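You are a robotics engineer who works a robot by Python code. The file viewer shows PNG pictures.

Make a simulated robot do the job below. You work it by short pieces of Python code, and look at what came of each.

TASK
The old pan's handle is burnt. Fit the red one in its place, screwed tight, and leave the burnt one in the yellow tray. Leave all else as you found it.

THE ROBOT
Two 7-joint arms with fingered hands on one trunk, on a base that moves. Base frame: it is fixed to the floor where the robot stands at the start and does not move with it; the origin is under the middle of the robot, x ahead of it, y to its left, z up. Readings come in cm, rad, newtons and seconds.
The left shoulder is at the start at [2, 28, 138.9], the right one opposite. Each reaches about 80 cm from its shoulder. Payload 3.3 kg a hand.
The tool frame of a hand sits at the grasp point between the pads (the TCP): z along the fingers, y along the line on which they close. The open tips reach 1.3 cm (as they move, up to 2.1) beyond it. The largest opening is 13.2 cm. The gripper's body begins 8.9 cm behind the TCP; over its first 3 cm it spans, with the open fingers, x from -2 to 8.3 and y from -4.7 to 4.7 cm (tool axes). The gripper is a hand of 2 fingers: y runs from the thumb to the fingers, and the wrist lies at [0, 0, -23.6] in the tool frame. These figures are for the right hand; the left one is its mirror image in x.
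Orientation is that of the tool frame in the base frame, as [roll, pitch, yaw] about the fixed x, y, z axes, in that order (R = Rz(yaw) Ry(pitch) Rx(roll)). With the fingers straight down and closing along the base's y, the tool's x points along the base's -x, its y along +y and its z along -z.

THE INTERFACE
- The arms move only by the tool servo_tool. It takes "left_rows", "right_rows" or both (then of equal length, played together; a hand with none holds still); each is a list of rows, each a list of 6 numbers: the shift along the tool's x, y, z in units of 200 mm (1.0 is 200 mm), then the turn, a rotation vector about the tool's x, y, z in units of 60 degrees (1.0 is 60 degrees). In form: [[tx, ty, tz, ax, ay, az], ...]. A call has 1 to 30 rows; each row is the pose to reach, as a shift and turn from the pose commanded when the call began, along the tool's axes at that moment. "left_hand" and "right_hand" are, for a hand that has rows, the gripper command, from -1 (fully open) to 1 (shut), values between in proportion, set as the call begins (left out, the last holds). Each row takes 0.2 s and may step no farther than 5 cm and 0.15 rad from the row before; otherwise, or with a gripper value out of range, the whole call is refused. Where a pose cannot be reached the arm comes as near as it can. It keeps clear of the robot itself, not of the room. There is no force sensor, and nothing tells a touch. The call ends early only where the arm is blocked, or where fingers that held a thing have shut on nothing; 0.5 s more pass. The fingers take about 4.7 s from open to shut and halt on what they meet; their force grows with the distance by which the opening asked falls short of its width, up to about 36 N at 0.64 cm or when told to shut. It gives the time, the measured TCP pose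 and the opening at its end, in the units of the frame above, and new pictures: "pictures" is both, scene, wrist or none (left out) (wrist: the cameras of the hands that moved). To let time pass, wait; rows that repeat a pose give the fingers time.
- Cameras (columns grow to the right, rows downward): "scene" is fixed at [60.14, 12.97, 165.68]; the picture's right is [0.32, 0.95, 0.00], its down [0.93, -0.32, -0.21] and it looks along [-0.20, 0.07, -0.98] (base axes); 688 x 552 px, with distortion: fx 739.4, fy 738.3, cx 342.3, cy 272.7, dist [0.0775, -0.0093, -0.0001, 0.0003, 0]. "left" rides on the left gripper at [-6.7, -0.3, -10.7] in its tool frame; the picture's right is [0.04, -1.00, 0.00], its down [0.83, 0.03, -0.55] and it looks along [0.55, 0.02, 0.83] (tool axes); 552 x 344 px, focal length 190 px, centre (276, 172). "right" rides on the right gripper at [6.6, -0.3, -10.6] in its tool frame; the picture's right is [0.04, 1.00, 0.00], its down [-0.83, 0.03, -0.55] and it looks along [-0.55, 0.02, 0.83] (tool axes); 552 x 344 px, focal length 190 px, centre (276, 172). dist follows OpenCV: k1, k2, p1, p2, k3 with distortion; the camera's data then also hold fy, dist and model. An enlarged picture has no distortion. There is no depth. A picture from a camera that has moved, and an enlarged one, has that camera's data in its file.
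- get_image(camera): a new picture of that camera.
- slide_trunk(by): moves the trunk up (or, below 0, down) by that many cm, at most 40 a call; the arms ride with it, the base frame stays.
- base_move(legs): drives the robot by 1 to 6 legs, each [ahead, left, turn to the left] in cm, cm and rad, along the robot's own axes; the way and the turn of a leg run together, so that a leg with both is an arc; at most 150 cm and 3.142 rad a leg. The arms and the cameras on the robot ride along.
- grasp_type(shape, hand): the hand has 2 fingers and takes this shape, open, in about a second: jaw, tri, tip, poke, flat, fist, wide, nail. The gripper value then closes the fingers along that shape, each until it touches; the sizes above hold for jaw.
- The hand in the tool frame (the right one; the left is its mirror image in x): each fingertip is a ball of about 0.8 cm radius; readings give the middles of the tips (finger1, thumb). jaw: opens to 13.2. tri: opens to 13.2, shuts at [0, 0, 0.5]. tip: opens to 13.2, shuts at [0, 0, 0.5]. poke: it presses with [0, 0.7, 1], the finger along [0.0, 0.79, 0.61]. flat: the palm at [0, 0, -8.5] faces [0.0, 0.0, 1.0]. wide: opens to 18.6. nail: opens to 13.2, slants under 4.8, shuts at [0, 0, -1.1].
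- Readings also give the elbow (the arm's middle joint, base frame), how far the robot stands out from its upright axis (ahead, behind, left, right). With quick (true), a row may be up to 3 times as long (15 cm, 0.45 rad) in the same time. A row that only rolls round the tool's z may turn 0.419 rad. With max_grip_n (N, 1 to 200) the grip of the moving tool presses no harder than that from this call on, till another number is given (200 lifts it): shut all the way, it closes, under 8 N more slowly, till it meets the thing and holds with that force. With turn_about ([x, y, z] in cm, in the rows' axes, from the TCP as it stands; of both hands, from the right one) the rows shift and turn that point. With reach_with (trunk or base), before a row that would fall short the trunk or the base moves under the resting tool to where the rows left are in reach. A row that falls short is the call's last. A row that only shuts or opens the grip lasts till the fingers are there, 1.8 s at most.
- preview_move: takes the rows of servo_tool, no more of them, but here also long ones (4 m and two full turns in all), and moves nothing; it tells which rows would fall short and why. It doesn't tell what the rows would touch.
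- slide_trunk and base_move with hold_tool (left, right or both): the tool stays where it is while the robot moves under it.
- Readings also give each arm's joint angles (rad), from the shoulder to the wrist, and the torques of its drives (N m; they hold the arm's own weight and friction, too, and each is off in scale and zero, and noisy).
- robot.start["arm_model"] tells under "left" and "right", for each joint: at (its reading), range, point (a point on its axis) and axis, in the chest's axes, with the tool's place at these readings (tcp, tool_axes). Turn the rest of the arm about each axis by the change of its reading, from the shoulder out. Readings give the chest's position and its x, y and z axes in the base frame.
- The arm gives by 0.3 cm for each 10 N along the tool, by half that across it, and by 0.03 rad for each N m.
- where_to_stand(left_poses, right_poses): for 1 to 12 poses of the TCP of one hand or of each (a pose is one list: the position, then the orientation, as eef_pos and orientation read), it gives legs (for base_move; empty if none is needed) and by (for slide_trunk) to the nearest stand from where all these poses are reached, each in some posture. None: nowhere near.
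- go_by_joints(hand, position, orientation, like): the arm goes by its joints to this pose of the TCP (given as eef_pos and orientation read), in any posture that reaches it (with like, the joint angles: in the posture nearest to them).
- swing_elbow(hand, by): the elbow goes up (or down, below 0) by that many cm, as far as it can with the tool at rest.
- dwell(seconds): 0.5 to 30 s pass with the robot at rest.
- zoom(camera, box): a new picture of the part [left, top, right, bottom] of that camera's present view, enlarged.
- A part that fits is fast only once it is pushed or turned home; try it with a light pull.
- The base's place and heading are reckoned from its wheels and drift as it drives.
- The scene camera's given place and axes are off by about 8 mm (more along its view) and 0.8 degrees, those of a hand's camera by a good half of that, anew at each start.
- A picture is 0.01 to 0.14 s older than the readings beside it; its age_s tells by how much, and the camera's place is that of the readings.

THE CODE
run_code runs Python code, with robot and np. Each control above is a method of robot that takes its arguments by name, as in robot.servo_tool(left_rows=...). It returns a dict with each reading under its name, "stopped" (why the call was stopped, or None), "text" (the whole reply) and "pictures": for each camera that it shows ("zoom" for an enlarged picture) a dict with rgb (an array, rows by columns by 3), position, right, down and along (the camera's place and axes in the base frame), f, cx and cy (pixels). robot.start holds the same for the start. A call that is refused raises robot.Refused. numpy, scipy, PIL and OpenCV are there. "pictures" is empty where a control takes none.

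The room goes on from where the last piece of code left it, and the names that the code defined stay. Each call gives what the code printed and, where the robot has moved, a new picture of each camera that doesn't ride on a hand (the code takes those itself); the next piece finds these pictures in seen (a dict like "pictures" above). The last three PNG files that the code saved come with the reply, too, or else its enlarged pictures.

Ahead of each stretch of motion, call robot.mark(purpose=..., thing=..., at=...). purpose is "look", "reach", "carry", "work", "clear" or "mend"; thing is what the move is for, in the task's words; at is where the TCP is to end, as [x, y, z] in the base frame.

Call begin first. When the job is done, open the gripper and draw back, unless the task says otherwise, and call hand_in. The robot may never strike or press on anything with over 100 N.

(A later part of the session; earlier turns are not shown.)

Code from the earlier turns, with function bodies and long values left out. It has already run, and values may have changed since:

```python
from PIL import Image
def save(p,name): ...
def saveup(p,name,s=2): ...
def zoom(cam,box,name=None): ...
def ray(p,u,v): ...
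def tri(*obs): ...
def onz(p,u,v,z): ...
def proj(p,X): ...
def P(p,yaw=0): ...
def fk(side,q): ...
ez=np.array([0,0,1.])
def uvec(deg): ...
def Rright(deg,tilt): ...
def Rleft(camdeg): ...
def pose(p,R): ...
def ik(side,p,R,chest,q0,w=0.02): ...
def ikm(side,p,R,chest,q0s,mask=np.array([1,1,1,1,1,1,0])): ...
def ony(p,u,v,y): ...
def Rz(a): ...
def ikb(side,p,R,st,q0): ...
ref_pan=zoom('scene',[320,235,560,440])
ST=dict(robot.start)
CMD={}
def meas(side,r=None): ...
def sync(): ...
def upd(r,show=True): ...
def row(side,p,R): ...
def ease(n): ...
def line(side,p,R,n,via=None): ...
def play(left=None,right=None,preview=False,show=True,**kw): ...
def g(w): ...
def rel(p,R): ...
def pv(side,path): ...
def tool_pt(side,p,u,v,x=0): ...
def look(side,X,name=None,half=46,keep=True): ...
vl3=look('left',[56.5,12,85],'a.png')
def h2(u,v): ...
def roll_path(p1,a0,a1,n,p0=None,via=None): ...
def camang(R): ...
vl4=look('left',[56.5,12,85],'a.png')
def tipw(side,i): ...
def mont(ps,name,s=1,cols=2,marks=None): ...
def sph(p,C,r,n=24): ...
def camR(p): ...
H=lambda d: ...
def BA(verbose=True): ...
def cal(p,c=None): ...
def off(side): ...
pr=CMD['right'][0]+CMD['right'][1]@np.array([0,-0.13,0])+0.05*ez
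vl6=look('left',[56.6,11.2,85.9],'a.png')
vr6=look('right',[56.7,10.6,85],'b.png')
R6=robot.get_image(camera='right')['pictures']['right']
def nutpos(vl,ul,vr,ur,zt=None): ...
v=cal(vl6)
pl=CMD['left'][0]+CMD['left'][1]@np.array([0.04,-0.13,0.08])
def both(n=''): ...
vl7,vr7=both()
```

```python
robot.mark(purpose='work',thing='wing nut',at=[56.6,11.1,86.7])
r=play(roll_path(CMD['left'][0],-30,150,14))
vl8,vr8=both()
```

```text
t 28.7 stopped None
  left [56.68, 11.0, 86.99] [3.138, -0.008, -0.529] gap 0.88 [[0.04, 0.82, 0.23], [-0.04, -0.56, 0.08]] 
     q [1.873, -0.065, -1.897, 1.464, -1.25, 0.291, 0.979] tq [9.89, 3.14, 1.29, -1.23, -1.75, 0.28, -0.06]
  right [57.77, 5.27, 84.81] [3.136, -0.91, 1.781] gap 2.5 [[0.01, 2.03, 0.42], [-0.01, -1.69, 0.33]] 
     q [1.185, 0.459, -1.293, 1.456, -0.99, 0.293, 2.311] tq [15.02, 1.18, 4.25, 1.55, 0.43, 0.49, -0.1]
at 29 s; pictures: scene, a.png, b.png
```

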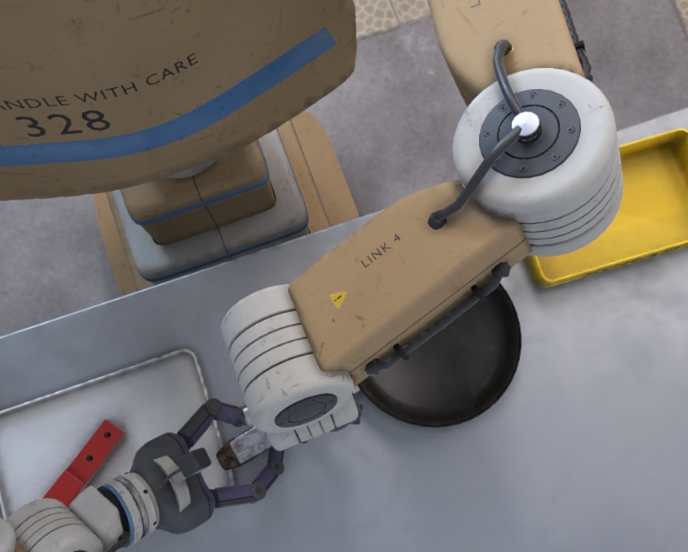

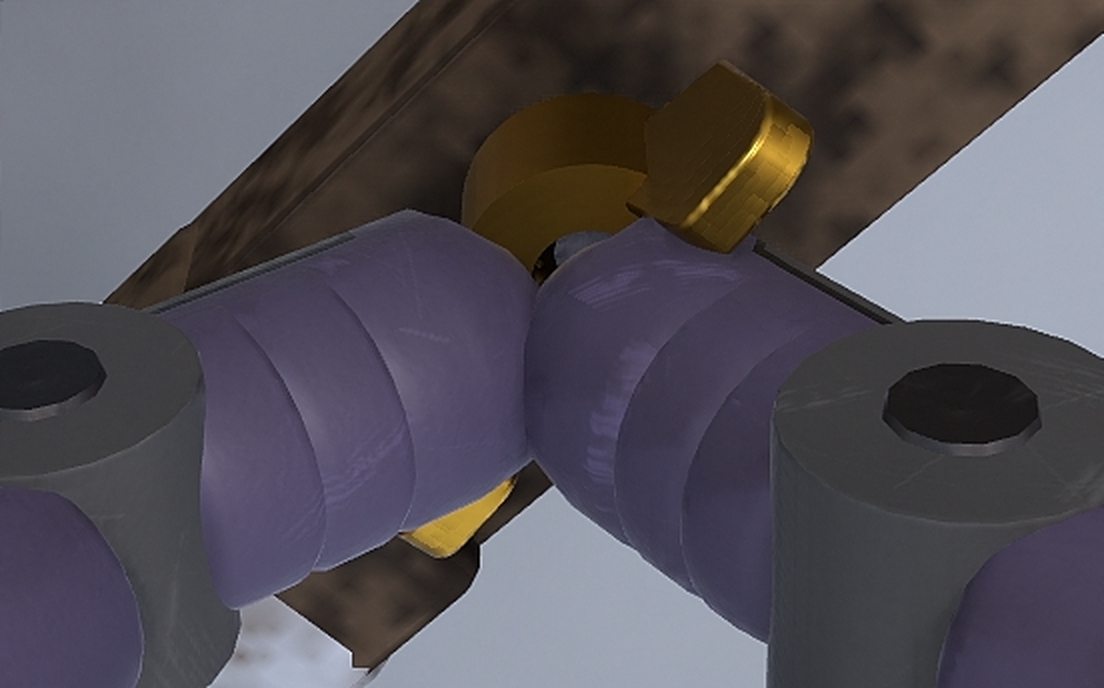

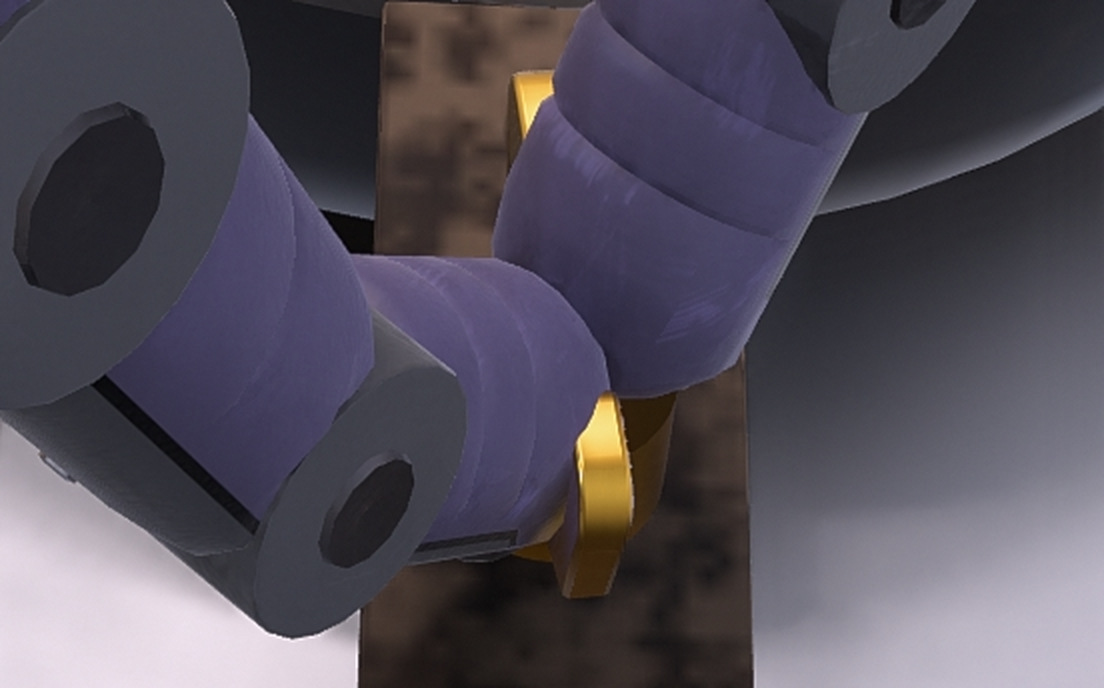

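```python
robot.mark(purpose='work',thing='wing nut',at=[56.6,11.1,86.7])
r=play([CMD['left']],None,left_hand=g(4.2))
vl9,vr9=both()
```

```text
t 30.0 stopped None
  left [56.54, 11.18, 86.63] [-3.14, -0.001, -0.521] gap 4.09 [[-0.01, 2.8, 0.53], [0.02, -3.01, 0.54]] 
     q [1.868, -0.066, -1.899, 1.466, -1.253, 0.286, 0.99] tq [12.82, 1.16, 4.8, -2.14, -0.12, 0.11, -0.06]
  right [57.74, 5.15, 84.87] [3.135, -0.908, 1.778] gap 2.5 [[0.01, 2.03, 0.42], [-0.01, -1.69, 0.33]] 
     q [1.187, 0.461, -1.292, 1.457, -0.991, 0.293, 2.311] tq [14.74, -0.26, 4.61, 2.13, 0.66, 0.58, -0.1]
at 30 s; pictures: scene, a.png, b.png
```

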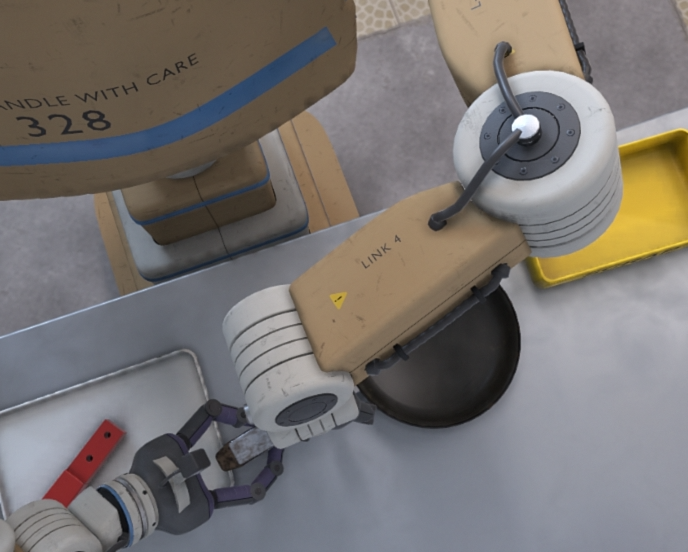

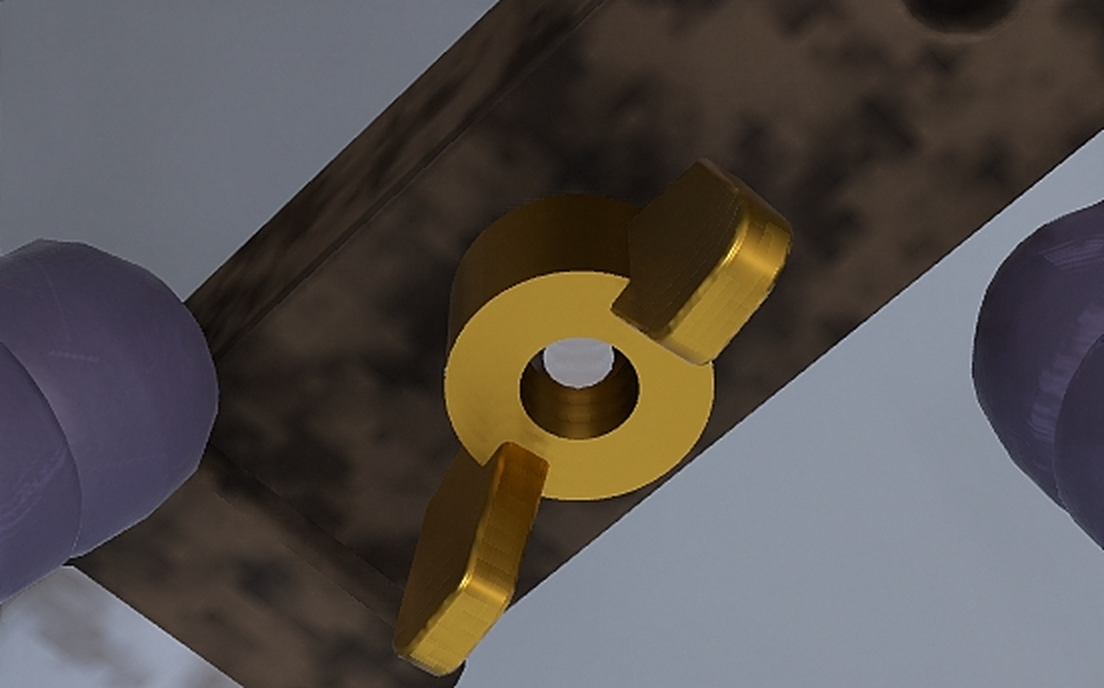

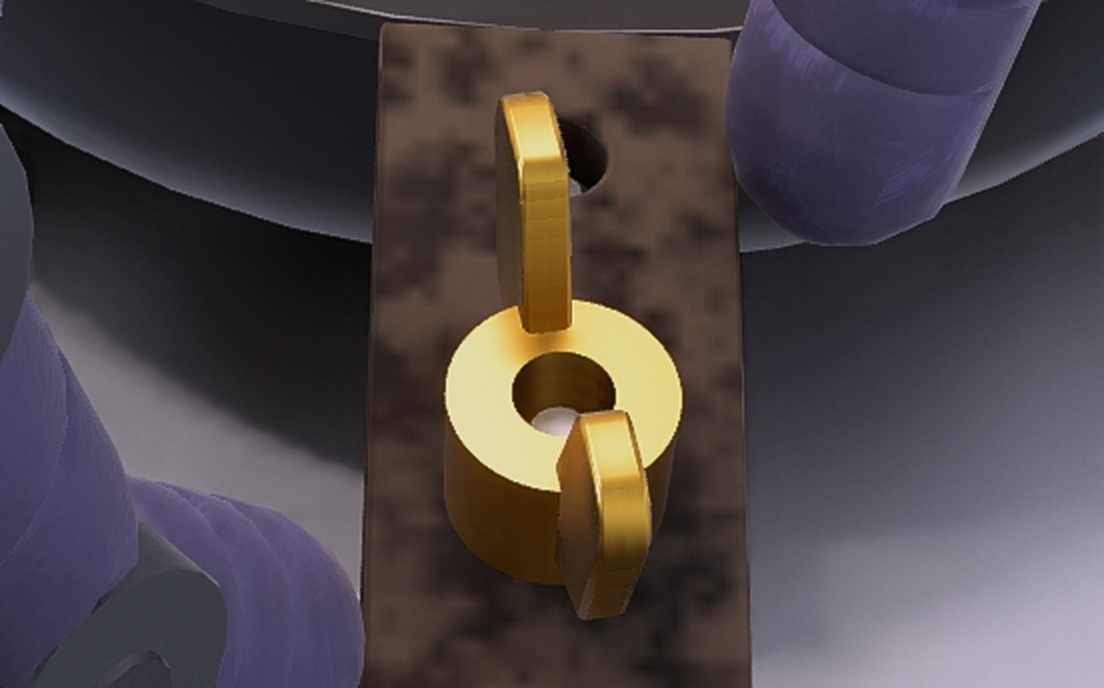

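```python
nutpos(vl7,(573,346),vr7,(596,413),86.127)
X=nutpos(vl9,(579,388),vr9,(563.5,393.5),86.18); print(CMD['left'][0])
def wingang(v,a,b,z):
    A=onz(cal(v),*h2(*a),z);B=onz(cal(v),*h2(*b),z); d=A-B; return np.degrees(np.arctan2(d[1],d[0]))%180,np.linalg.norm(d),(A+B)/2
print(wingang(vr9,(524,94),(626,540),86.9),wingang(vr7,(605,115),(602,565),86.85))
S=seen['scene']; Sc=cal(S,'scene')
a=zoom('scene',[160,400,300,510],'a.png')
for lo,hi in ((-53,255),(-62,264)):
    p=CMD['left'][0]
    print(lo,pv('left',roll_path(p,150,lo,14)),hi,pv('left',roll_path(p,150,hi,8)))
print(tri((cal(vl4),*h2(1047,645)),(cal(vl3),*h2(355,653))), tri((cal(vl6),*h2(1047,208)),(cal(vr6),*h2(790,682))))
```

```text
nut tri [56.675 11.166 85.947] [0.02, 0.02] minus TCP [-0.035  0.036 -0.763] tool [0.045 0.015 0.764]
left on z [56.784 11.099 86.127] minus TCP [ 0.074 -0.031 -0.583] tool [-0.081  0.011  0.583]
nut tri [56.565 11.101 86.195] [0.05, 0.05] minus TCP [ 0.025 -0.079 -0.435] tool [0.06  0.057 0.435]
left on z [56.626 11.117 86.18 ] minus TCP [ 0.086 -0.063 -0.45 ] tool [0.105 0.013 0.45 ]
[56.508 11.121 86.77 ]
(np.float64(112.90773114802876), np.float64(3.339098445860243), array([56.536, 11.066, 86.9  ])) (np.float64(101.87577606122177), np.float64(3.297697140693045), array([56.689, 10.983, 86.85 ]))
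-53 left hand would fall short: row 12, 13, 14 (row 12: joint 5, 7 at its end (1 is at the shoulder); short by 0.1 cm and 0.89 rad; another posture of the arm reaches the last pose; with reach_with the robot looks for a place from which the rows are in reach) 255 OK
-62 left hand would fall short: row 11, 12, 13, 14 (row 11: joint 5, 7 at its end (1 is at the shoulder); short by 0.1 cm and 0.977 rad; another posture of the arm reaches the last pose; with reach_with the robot looks for a place from which the rows are in reach) 264 OK
(array([58.613,  7.944, 85.222]), [0.01, 0.01]) (array([57.785,  8.035, 88.142]), [0.7, 0.7])
at 30 s; pictures: scene, a.png
```

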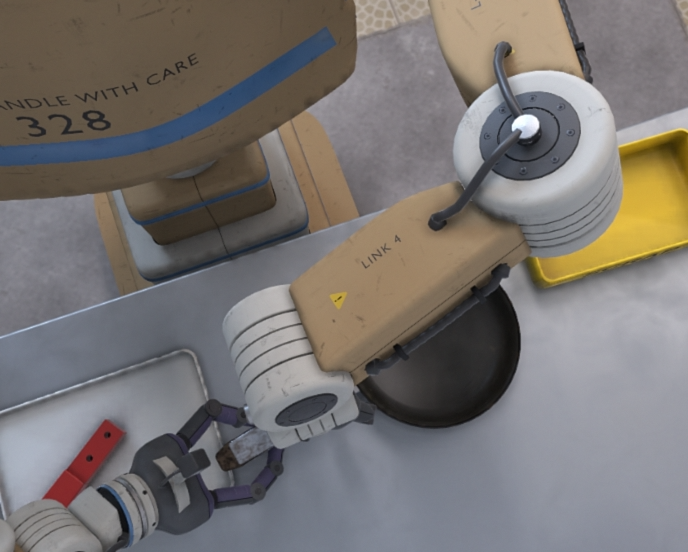

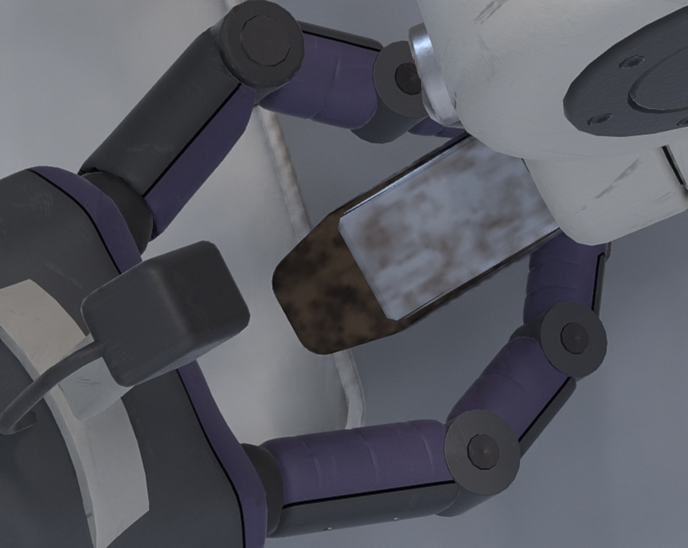

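```python
ac=cal(a,'scene')
for uv in ((212,243),(249,315)):
    Y=onz(ac,*uv,97.5); print(Y,np.linalg.norm((Y-X)[:2]))
def lrows(seq):
    # seq: list of (position, camera angle); LA is the present commanded angle
    p0,R0_=CMD['left']
    return [[float(v) for v in np.r_[R0_.T@(np.array(p)-p0)/20,0,0,-(a-LA)/60]] for p,a in seq]
LA=150.
def rollseq(p,a0,a1,rate=21.):
    n=max(2,int(np.ceil(abs(a1-a0)/rate))+2); w=np.ones(n); w[0]=w[-1]=0.35
    if n>4: w[1]=w[-2]=0.75
    return [(p,a0+(a1-a0)*s) for s in np.cumsum(w)/w.sum()]
def lplay(seq,show=True,**kw):
    global LA
    r=robot.servo_tool(left_rows=lrows(seq),**kw); LA=seq[-1][1]; CMD['left']=(np.array(seq[-1][0]),Rleft(LA)); upd(r,show)
    if r['stopped']: print(r['text'])
    return r
p=CMD['left'][0]
for lo,hi in ((-53,255),(-79,281),(-85,275)):
    print(lo,hi,robot.preview_move(left_rows=lrows([(p,a) for a in list(np.linspace(150,lo,8)[1:])+list(np.linspace(lo,hi,18)[1:])]))['text'].split('\n')[0])
```

```text
[57.587  1.066 97.5  ] 10.087322375247508
[58.998  1.352 97.5  ] 10.048780771822502
-53 255 every row is in reach
-79 281 left hand would fall short: row 24 (row 24: joint 5, 7 at its end (1 is at the shoulder); short by 0.3 cm and 0.14 rad; another posture of the arm reaches the last pose; with reach_with the robot looks for a place from which the rows are in reach)
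-85 275 every row is in reach
at 30 s; pictures: scene
```

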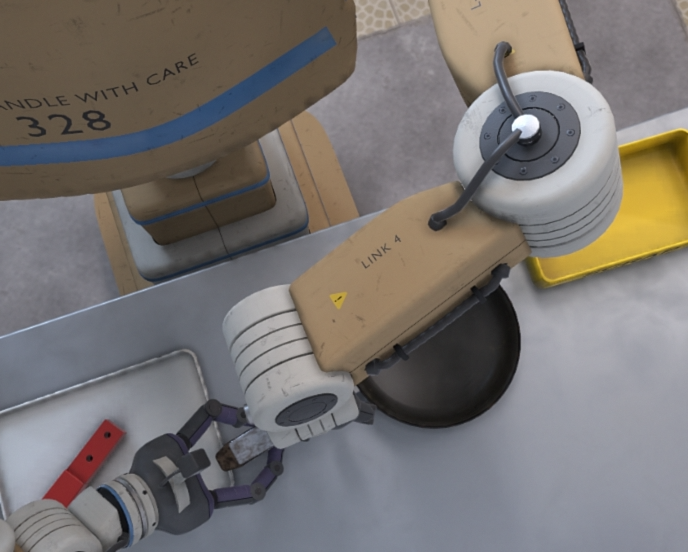

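```python
for lo,hi in ((-90,270),(-96,264),(-104,256),(-112,248)):
    print(lo,hi,robot.preview_move(left_rows=lrows([(p,a) for a in list(np.linspace(150,lo,12)[1:])+list(np.linspace(lo,hi,18)[1:])]))['text'].split('\n')[0])
```

```text
-90 270 every row is in reach
-96 264 every row is in reach
-104 256 left hand would fall short: row 11 (row 11: the arm would meet the robot's body; short by 0.1 cm and 0.105 rad; another posture of the arm reaches the last pose; with reach_with the robot looks for a place from which the rows are in reach)
-112 248 left hand would fall short: row 11, 12 (row 11: the arm would meet the robot's body; short by 0.0 cm and 0.244 rad; another posture of the arm reaches the last pose; with reach_with the robot looks for a place from which the rows are in reach)
at 30 s; pictures: scene
```

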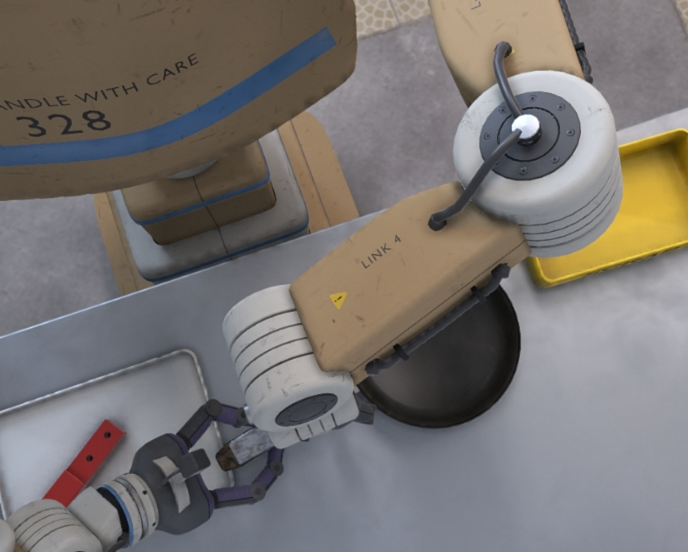

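```python
PN=np.array([56.56,11.08,86.77]); LO,HI=-86.,266.
robot.mark(purpose='work',thing='wing nut',at=[56.6,11.1,86.8])
up=PN+0.8*ez
r=lplay([(up,LA-3)]+rollseq(up,LA-3,LO))
vl10,vr10=both(); print(off('left'))
```

```text
t 33.8 stopped None
  left [56.64, 11.16, 87.41] [-3.141, 0.001, 1.643] gap 4.08 [[-0.01, 2.8, 0.53], [0.02, -3.01, 0.54]] 
     q [2.164, -0.197, -2.33, 1.583, -0.684, 0.532, -2.855] tq [11.78, 3.48, 2.6, -3.39, -0.12, 0.11, -0.07]
  right [57.74, 5.12, 84.87] [3.135, -0.908, 1.778] gap 2.49 [[0.01, 2.03, 0.42], [-0.01, -1.69, 0.33]] 
     q [1.187, 0.461, -1.293, 1.456, -0.991, 0.293, 2.311] tq [14.24, -0.22, 4.51, 2.45, 0.71, 0.76, -0.13]
[ 0.08  0.08 -0.16]
at 34 s; pictures: scene, a.png, b.png
```

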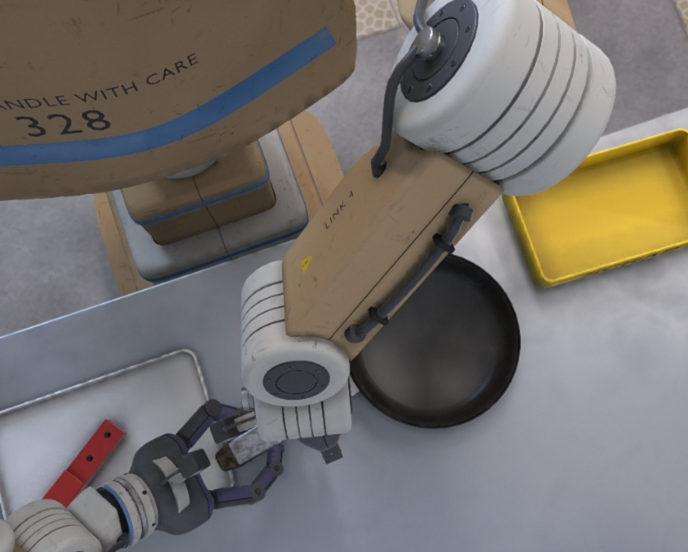

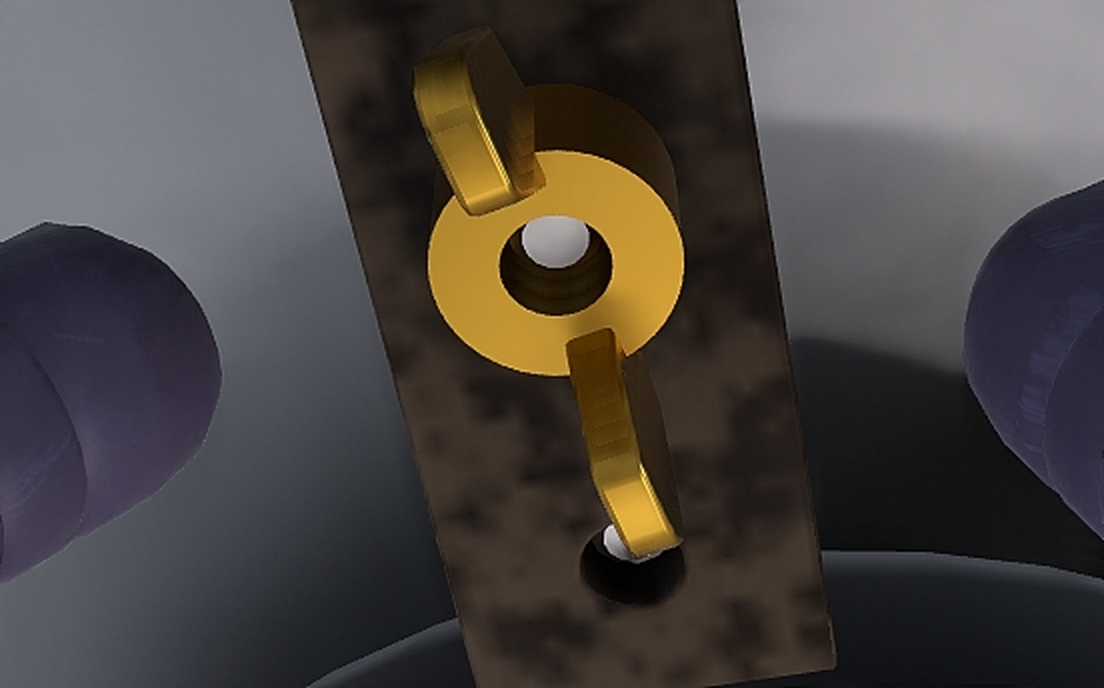

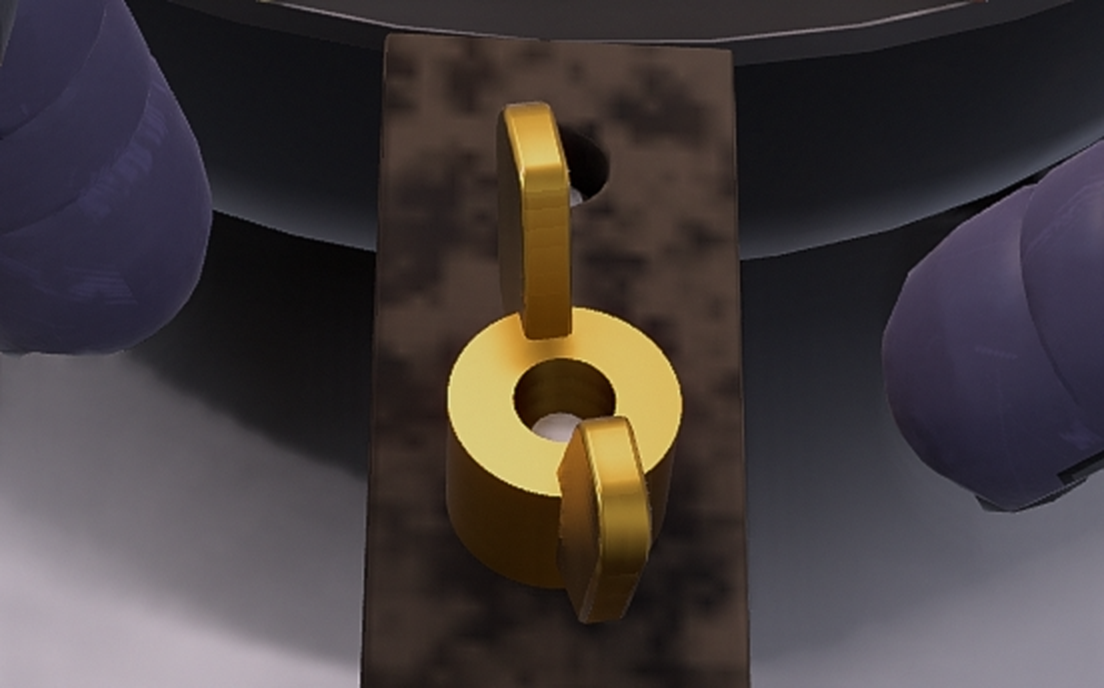

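```python
X=nutpos(vl10,(556,265),vr10,(565,400),86.18)
v=cal(vl10); print(np.linalg.norm(onz(v,*h2(428,263),86.18)-onz(v,*h2(684,263),86.18)))
v=cal(vl9); print(np.linalg.norm(onz(v,*h2(445,385),86.18)-onz(v,*h2(715,385),86.18)))
print(onz(cal(vr10),*h2(565,400),86.18),onz(cal(vr9),*h2(563.5,393.5),86.18))
```

```text
nut tri [56.691 10.561 86.779] [0.09, 0.09] minus TCP [ 0.051 -0.599 -0.631] tool [-0.6    0.008  0.631]
left on z [56.764 10.928 86.18 ] minus TCP [ 0.124 -0.232 -1.23 ] tool [-0.239  0.108  1.23 ]
1.482201958359846
1.4637570200457464
[56.532 11.043 86.18 ] [56.52  11.076 86.18 ]
at 34 s; pictures: none, as the robot has not moved
```

```python
PN=np.array([56.66,10.94,86.75])
robot.mark(purpose='work',thing='wing nut',at=[56.7,10.9,86.8])
r=lplay([(PN,LO)]*5,left_hand=1.0,max_grip_n=9)
vl11,vr11=both()
```

```text
t 35.2 stopped None
  left [56.79, 11.05, 86.61] [-3.139, 0.001, 1.643] gap 1.09 [[0.06, 1.41, 0.45], [0.03, -1.43, 0.54]] 
     q [2.14, -0.208, -2.342, 1.564, -0.681, 0.524, -2.861] tq [11.56, 3.37, 2.48, -3.5, 0.03, -0.07, -0.07]
  right [57.75, 5.11, 84.85] [3.135, -0.908, 1.778] gap 2.49 [[0.01, 2.03, 0.42], [-0.01, -1.69, 0.33]] 
     q [1.185, 0.461, -1.293, 1.456, -0.991, 0.293, 2.309] tq [14.76, -0.57, 4.8, 2.29, 0.66, 0.8, -0.11]
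at 35 s; pictures: scene, a.png, b.png
```

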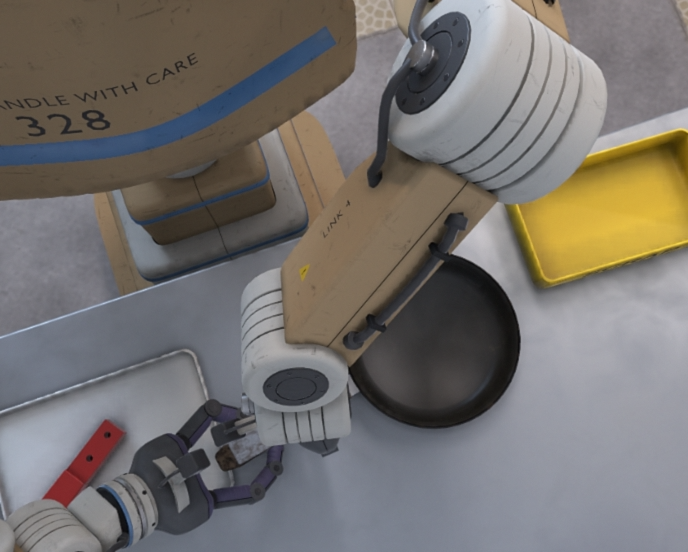

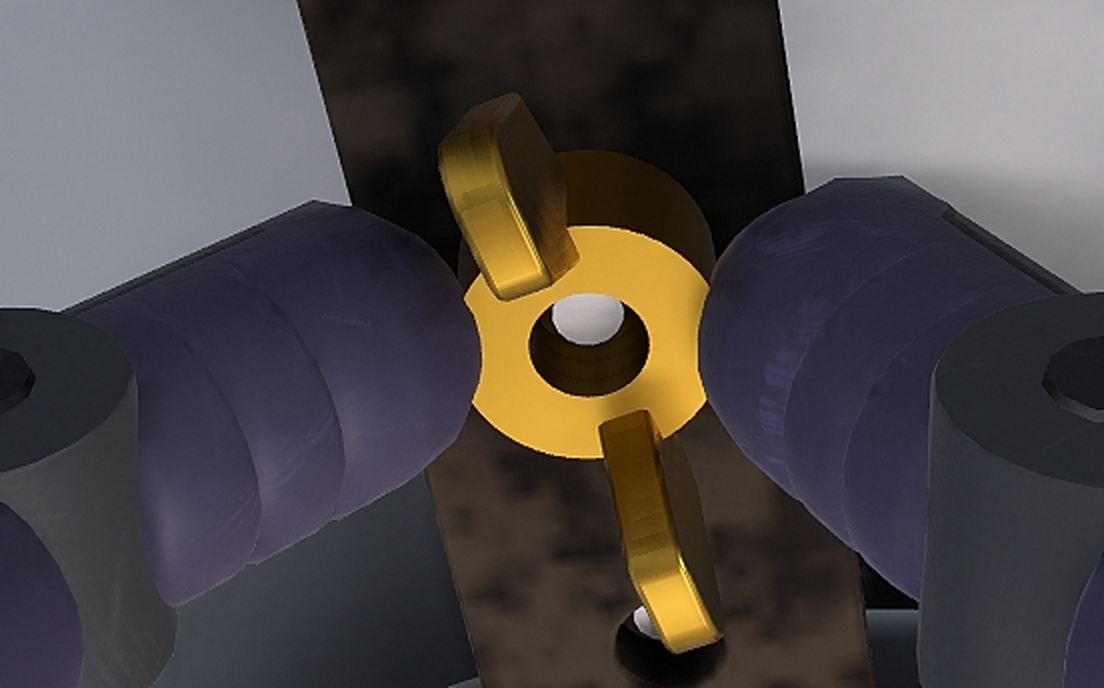

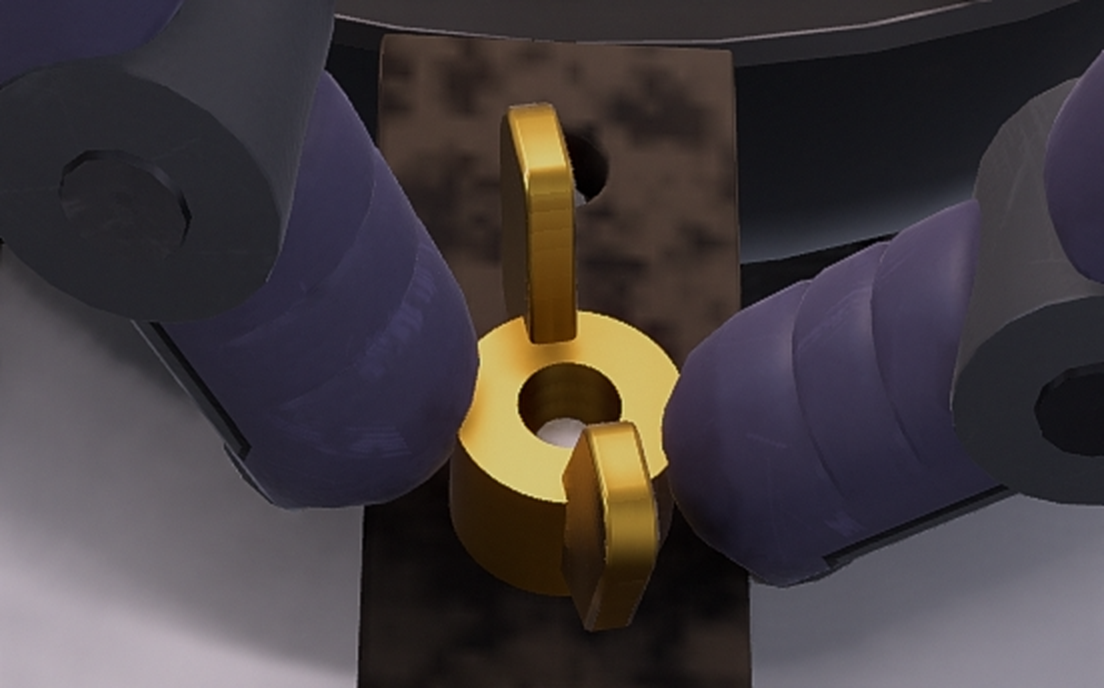

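```python
r=lplay(rollseq(PN,LO,HI))
vl12,vr12=both()
```

```text
t 39.4 stopped None
  left [56.66, 10.93, 86.75] [-3.141, -0.002, 1.507] gap 0.94 [[-0.02, 1.3, 0.49], [-0.04, -1.32, 0.44]] 
     q [1.82, -0.068, -1.829, 1.417, -1.333, 0.246, 2.969] tq [11.35, 0.82, 4.75, -1.53, 0.0, 0.31, -0.04]
  right [57.74, 5.13, 84.86] [3.135, -0.908, 1.778] gap 2.49 [[0.01, 2.03, 0.42], [-0.01, -1.69, 0.33]] 
     q [1.187, 0.461, -1.292, 1.457, -0.991, 0.293, 2.311] tq [14.72, -0.52, 4.48, 2.36, 0.7, 0.8, -0.14]
at 39 s; pictures: scene, a.png, b.png
```

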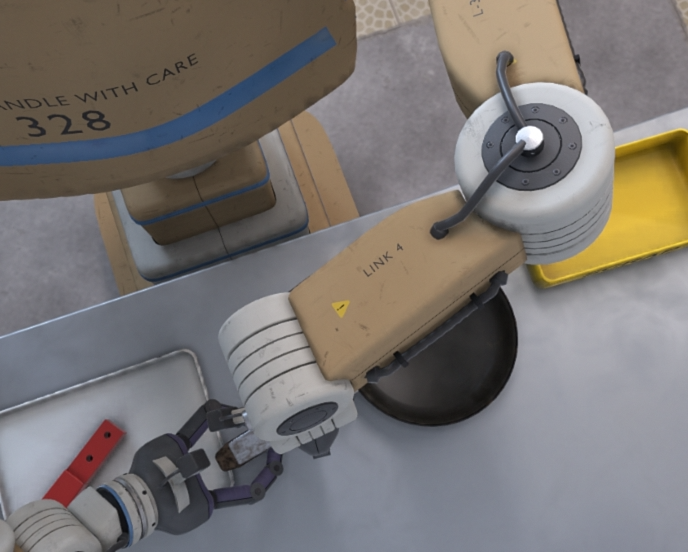

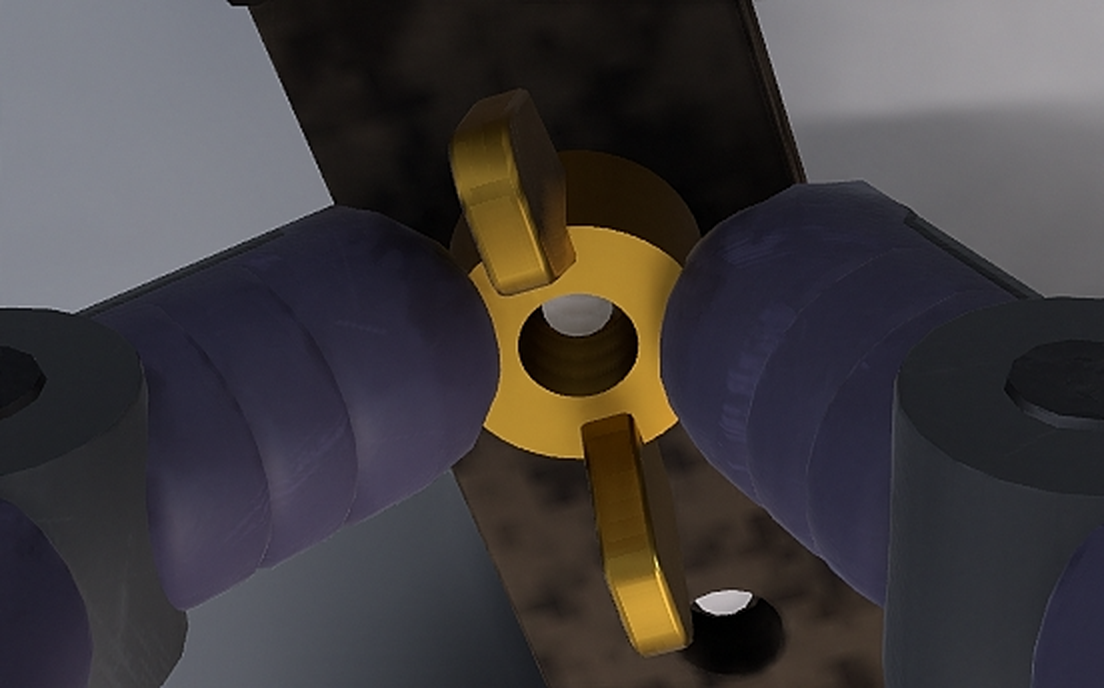

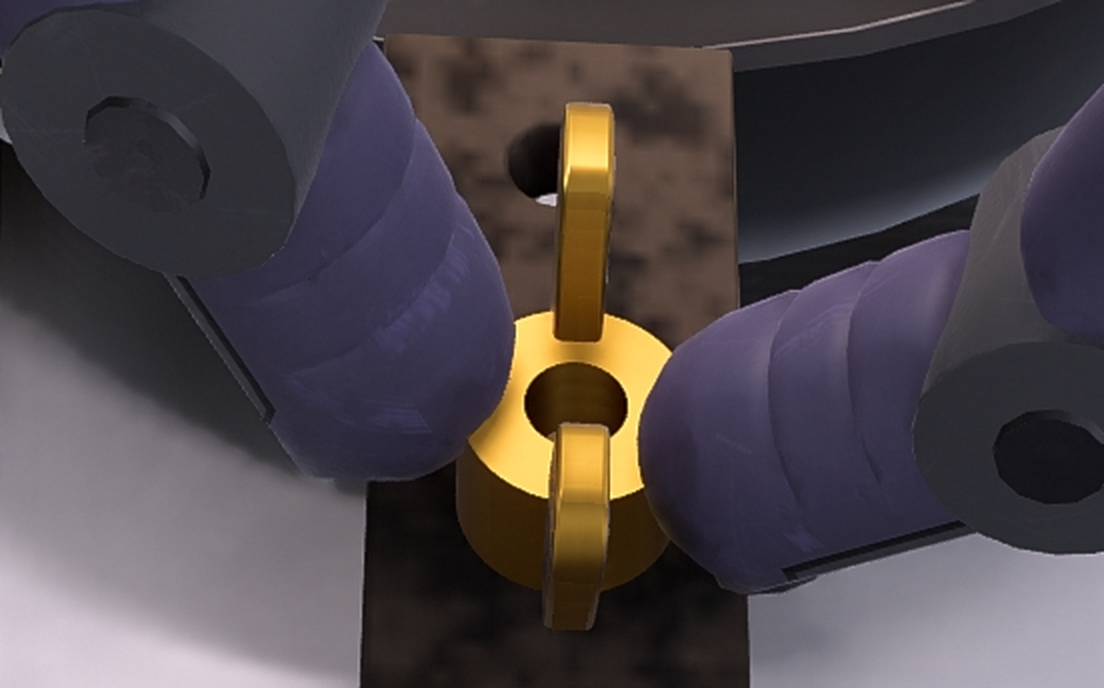

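```python
def back(a1,lift=0.7):
    p=CMD['left'][0]; a=LA; up=np.r_[p[:2],max(87.5,p[2])]
    return lplay([(p,a),(p,a),((p+up)/2,a),(up,a)]+rollseq(up,a,a1),left_hand=g(4.2))
r=back(LO)
vl13,vr13=both()
c=zoom('scene',[320,235,560,440]); Image.fromarray(((c['rgb'].astype(float)+ref_pan['rgb'])/2).astype(np.uint8)).save('c.png')
```

```text
t 45.2 stopped None
  left [56.67, 10.94, 87.46] [-3.14, 0.003, 1.638] gap 4.14 [[0.03, 2.94, 0.6], [0.0, -3.0, 0.5]] 
     q [2.154, -0.199, -2.321, 1.566, -0.7, 0.536, -2.873] tq [11.94, 3.65, 2.66, -2.91, 0.08, -0.07, -0.06]
  right [57.75, 5.11, 84.86] [3.135, -0.908, 1.778] gap 2.5 [[0.01, 2.03, 0.42], [-0.01, -1.69, 0.33]] 
     q [1.187, 0.461, -1.292, 1.456, -0.991, 0.293, 2.311] tq [14.35, -0.78, 4.41, 2.53, 0.67, 0.75, -0.06]
at 45 s; pictures: scene, a.png, b.png, c.png
```

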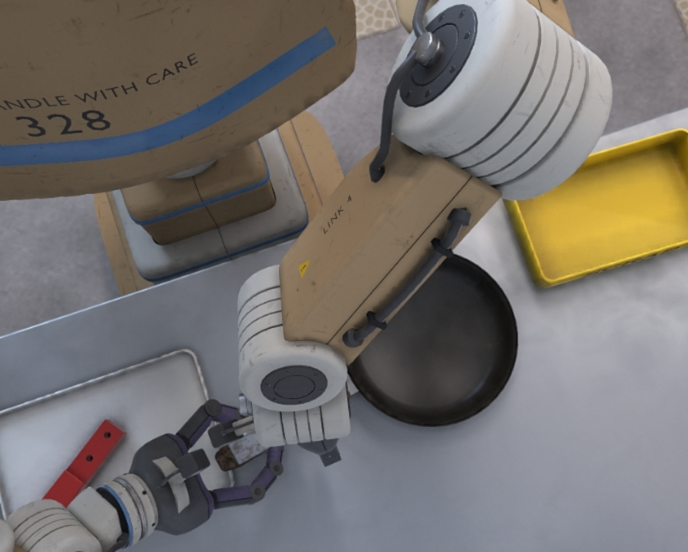

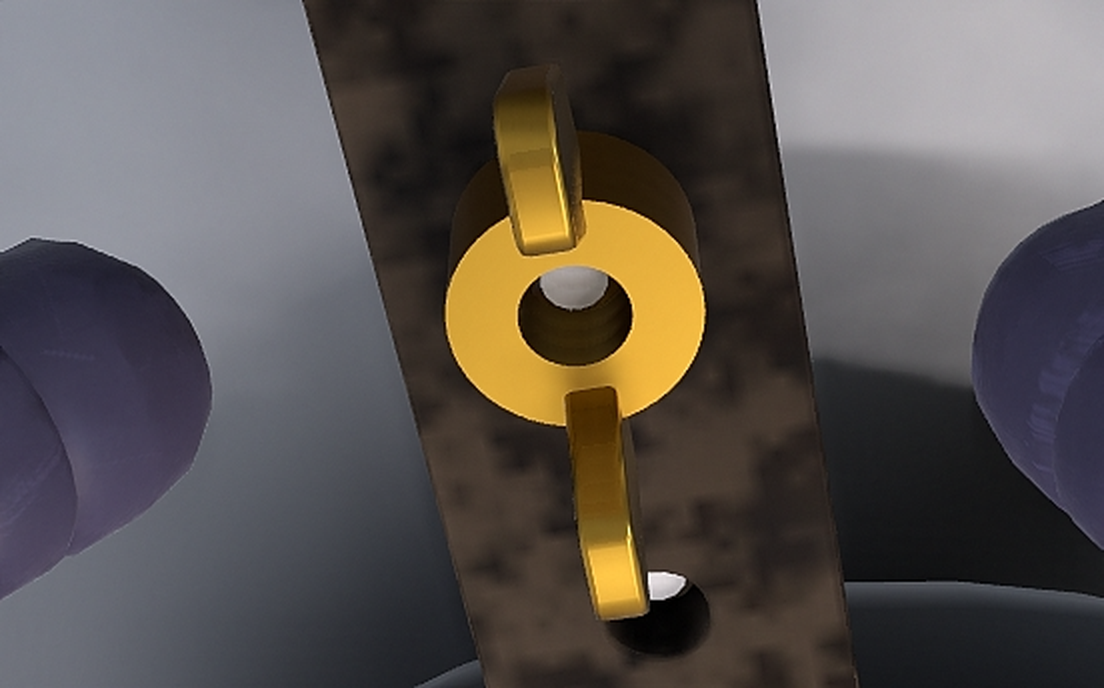

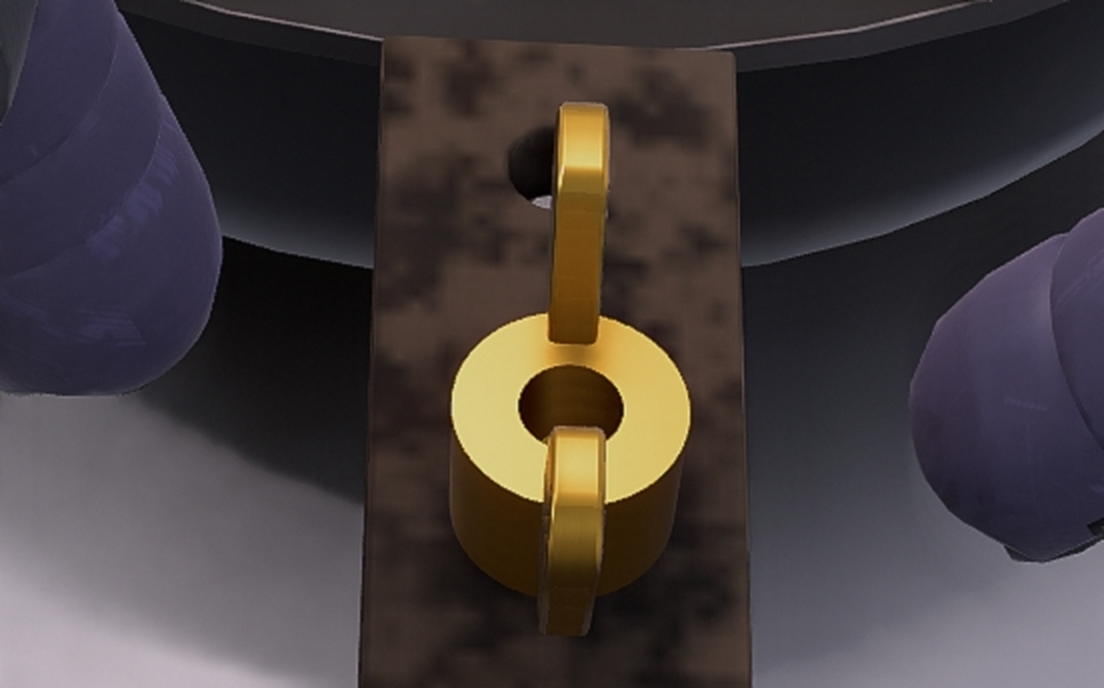

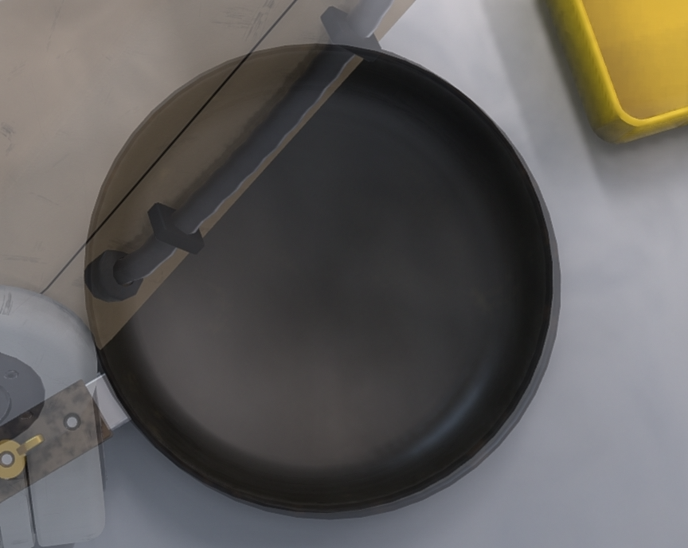

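```python
def helix(p0,p1,a0,a1,rate=21.):
    return [(p0+(p1-p0)*(a-a0)/(a1-a0),a) for _,a in rollseq(p0,a0,a1,rate)]
PN=np.array([56.70,10.94,86.72])
robot.mark(purpose='work',thing='wing nut',at=[56.7,10.9,86.8])
r=lplay([(PN,LO)]*5,show=False,left_hand=g(1.25),max_grip_n=9); print(ST['left_finger_gap'],ST['left_fingertips'])
a=look('left',meas('left')[0]-0.8*ez,'c.png')
try:
    r=lplay(helix(PN,PN+np.array([0.03,0.03,0.1]),LO,HI))
except robot.Refused as e:
    print('refused',e); r=lplay(rollseq(PN,LO,HI))
vl14,vr14=both()
```

```text
1.54 [[-0.06, 1.26, 0.38], [0.0, -1.36, 0.34]]
t 50.8 stopped None
  left [56.92, 10.8, 86.74] [-3.139, -0.001, 1.501] gap 1.26 [[-0.01, 1.27, 0.45], [-0.04, -1.33, 0.4]] 
     q [1.838, -0.075, -1.855, 1.415, -1.309, 0.271, 2.969] tq [11.37, 0.94, 4.66, -1.49, 0.13, 0.06, -0.05]
  right [57.74, 5.12, 84.86] [3.135, -0.908, 1.778] gap 2.51 [[0.01, 2.03, 0.42], [-0.01, -1.75, 0.36]] 
     q [1.187, 0.461, -1.292, 1.457, -0.991, 0.293, 2.311] tq [14.56, -0.25, 4.83, 2.22, 0.71, 0.74, -0.08]
at 51 s; pictures: scene, c.png, a.png, b.png
```

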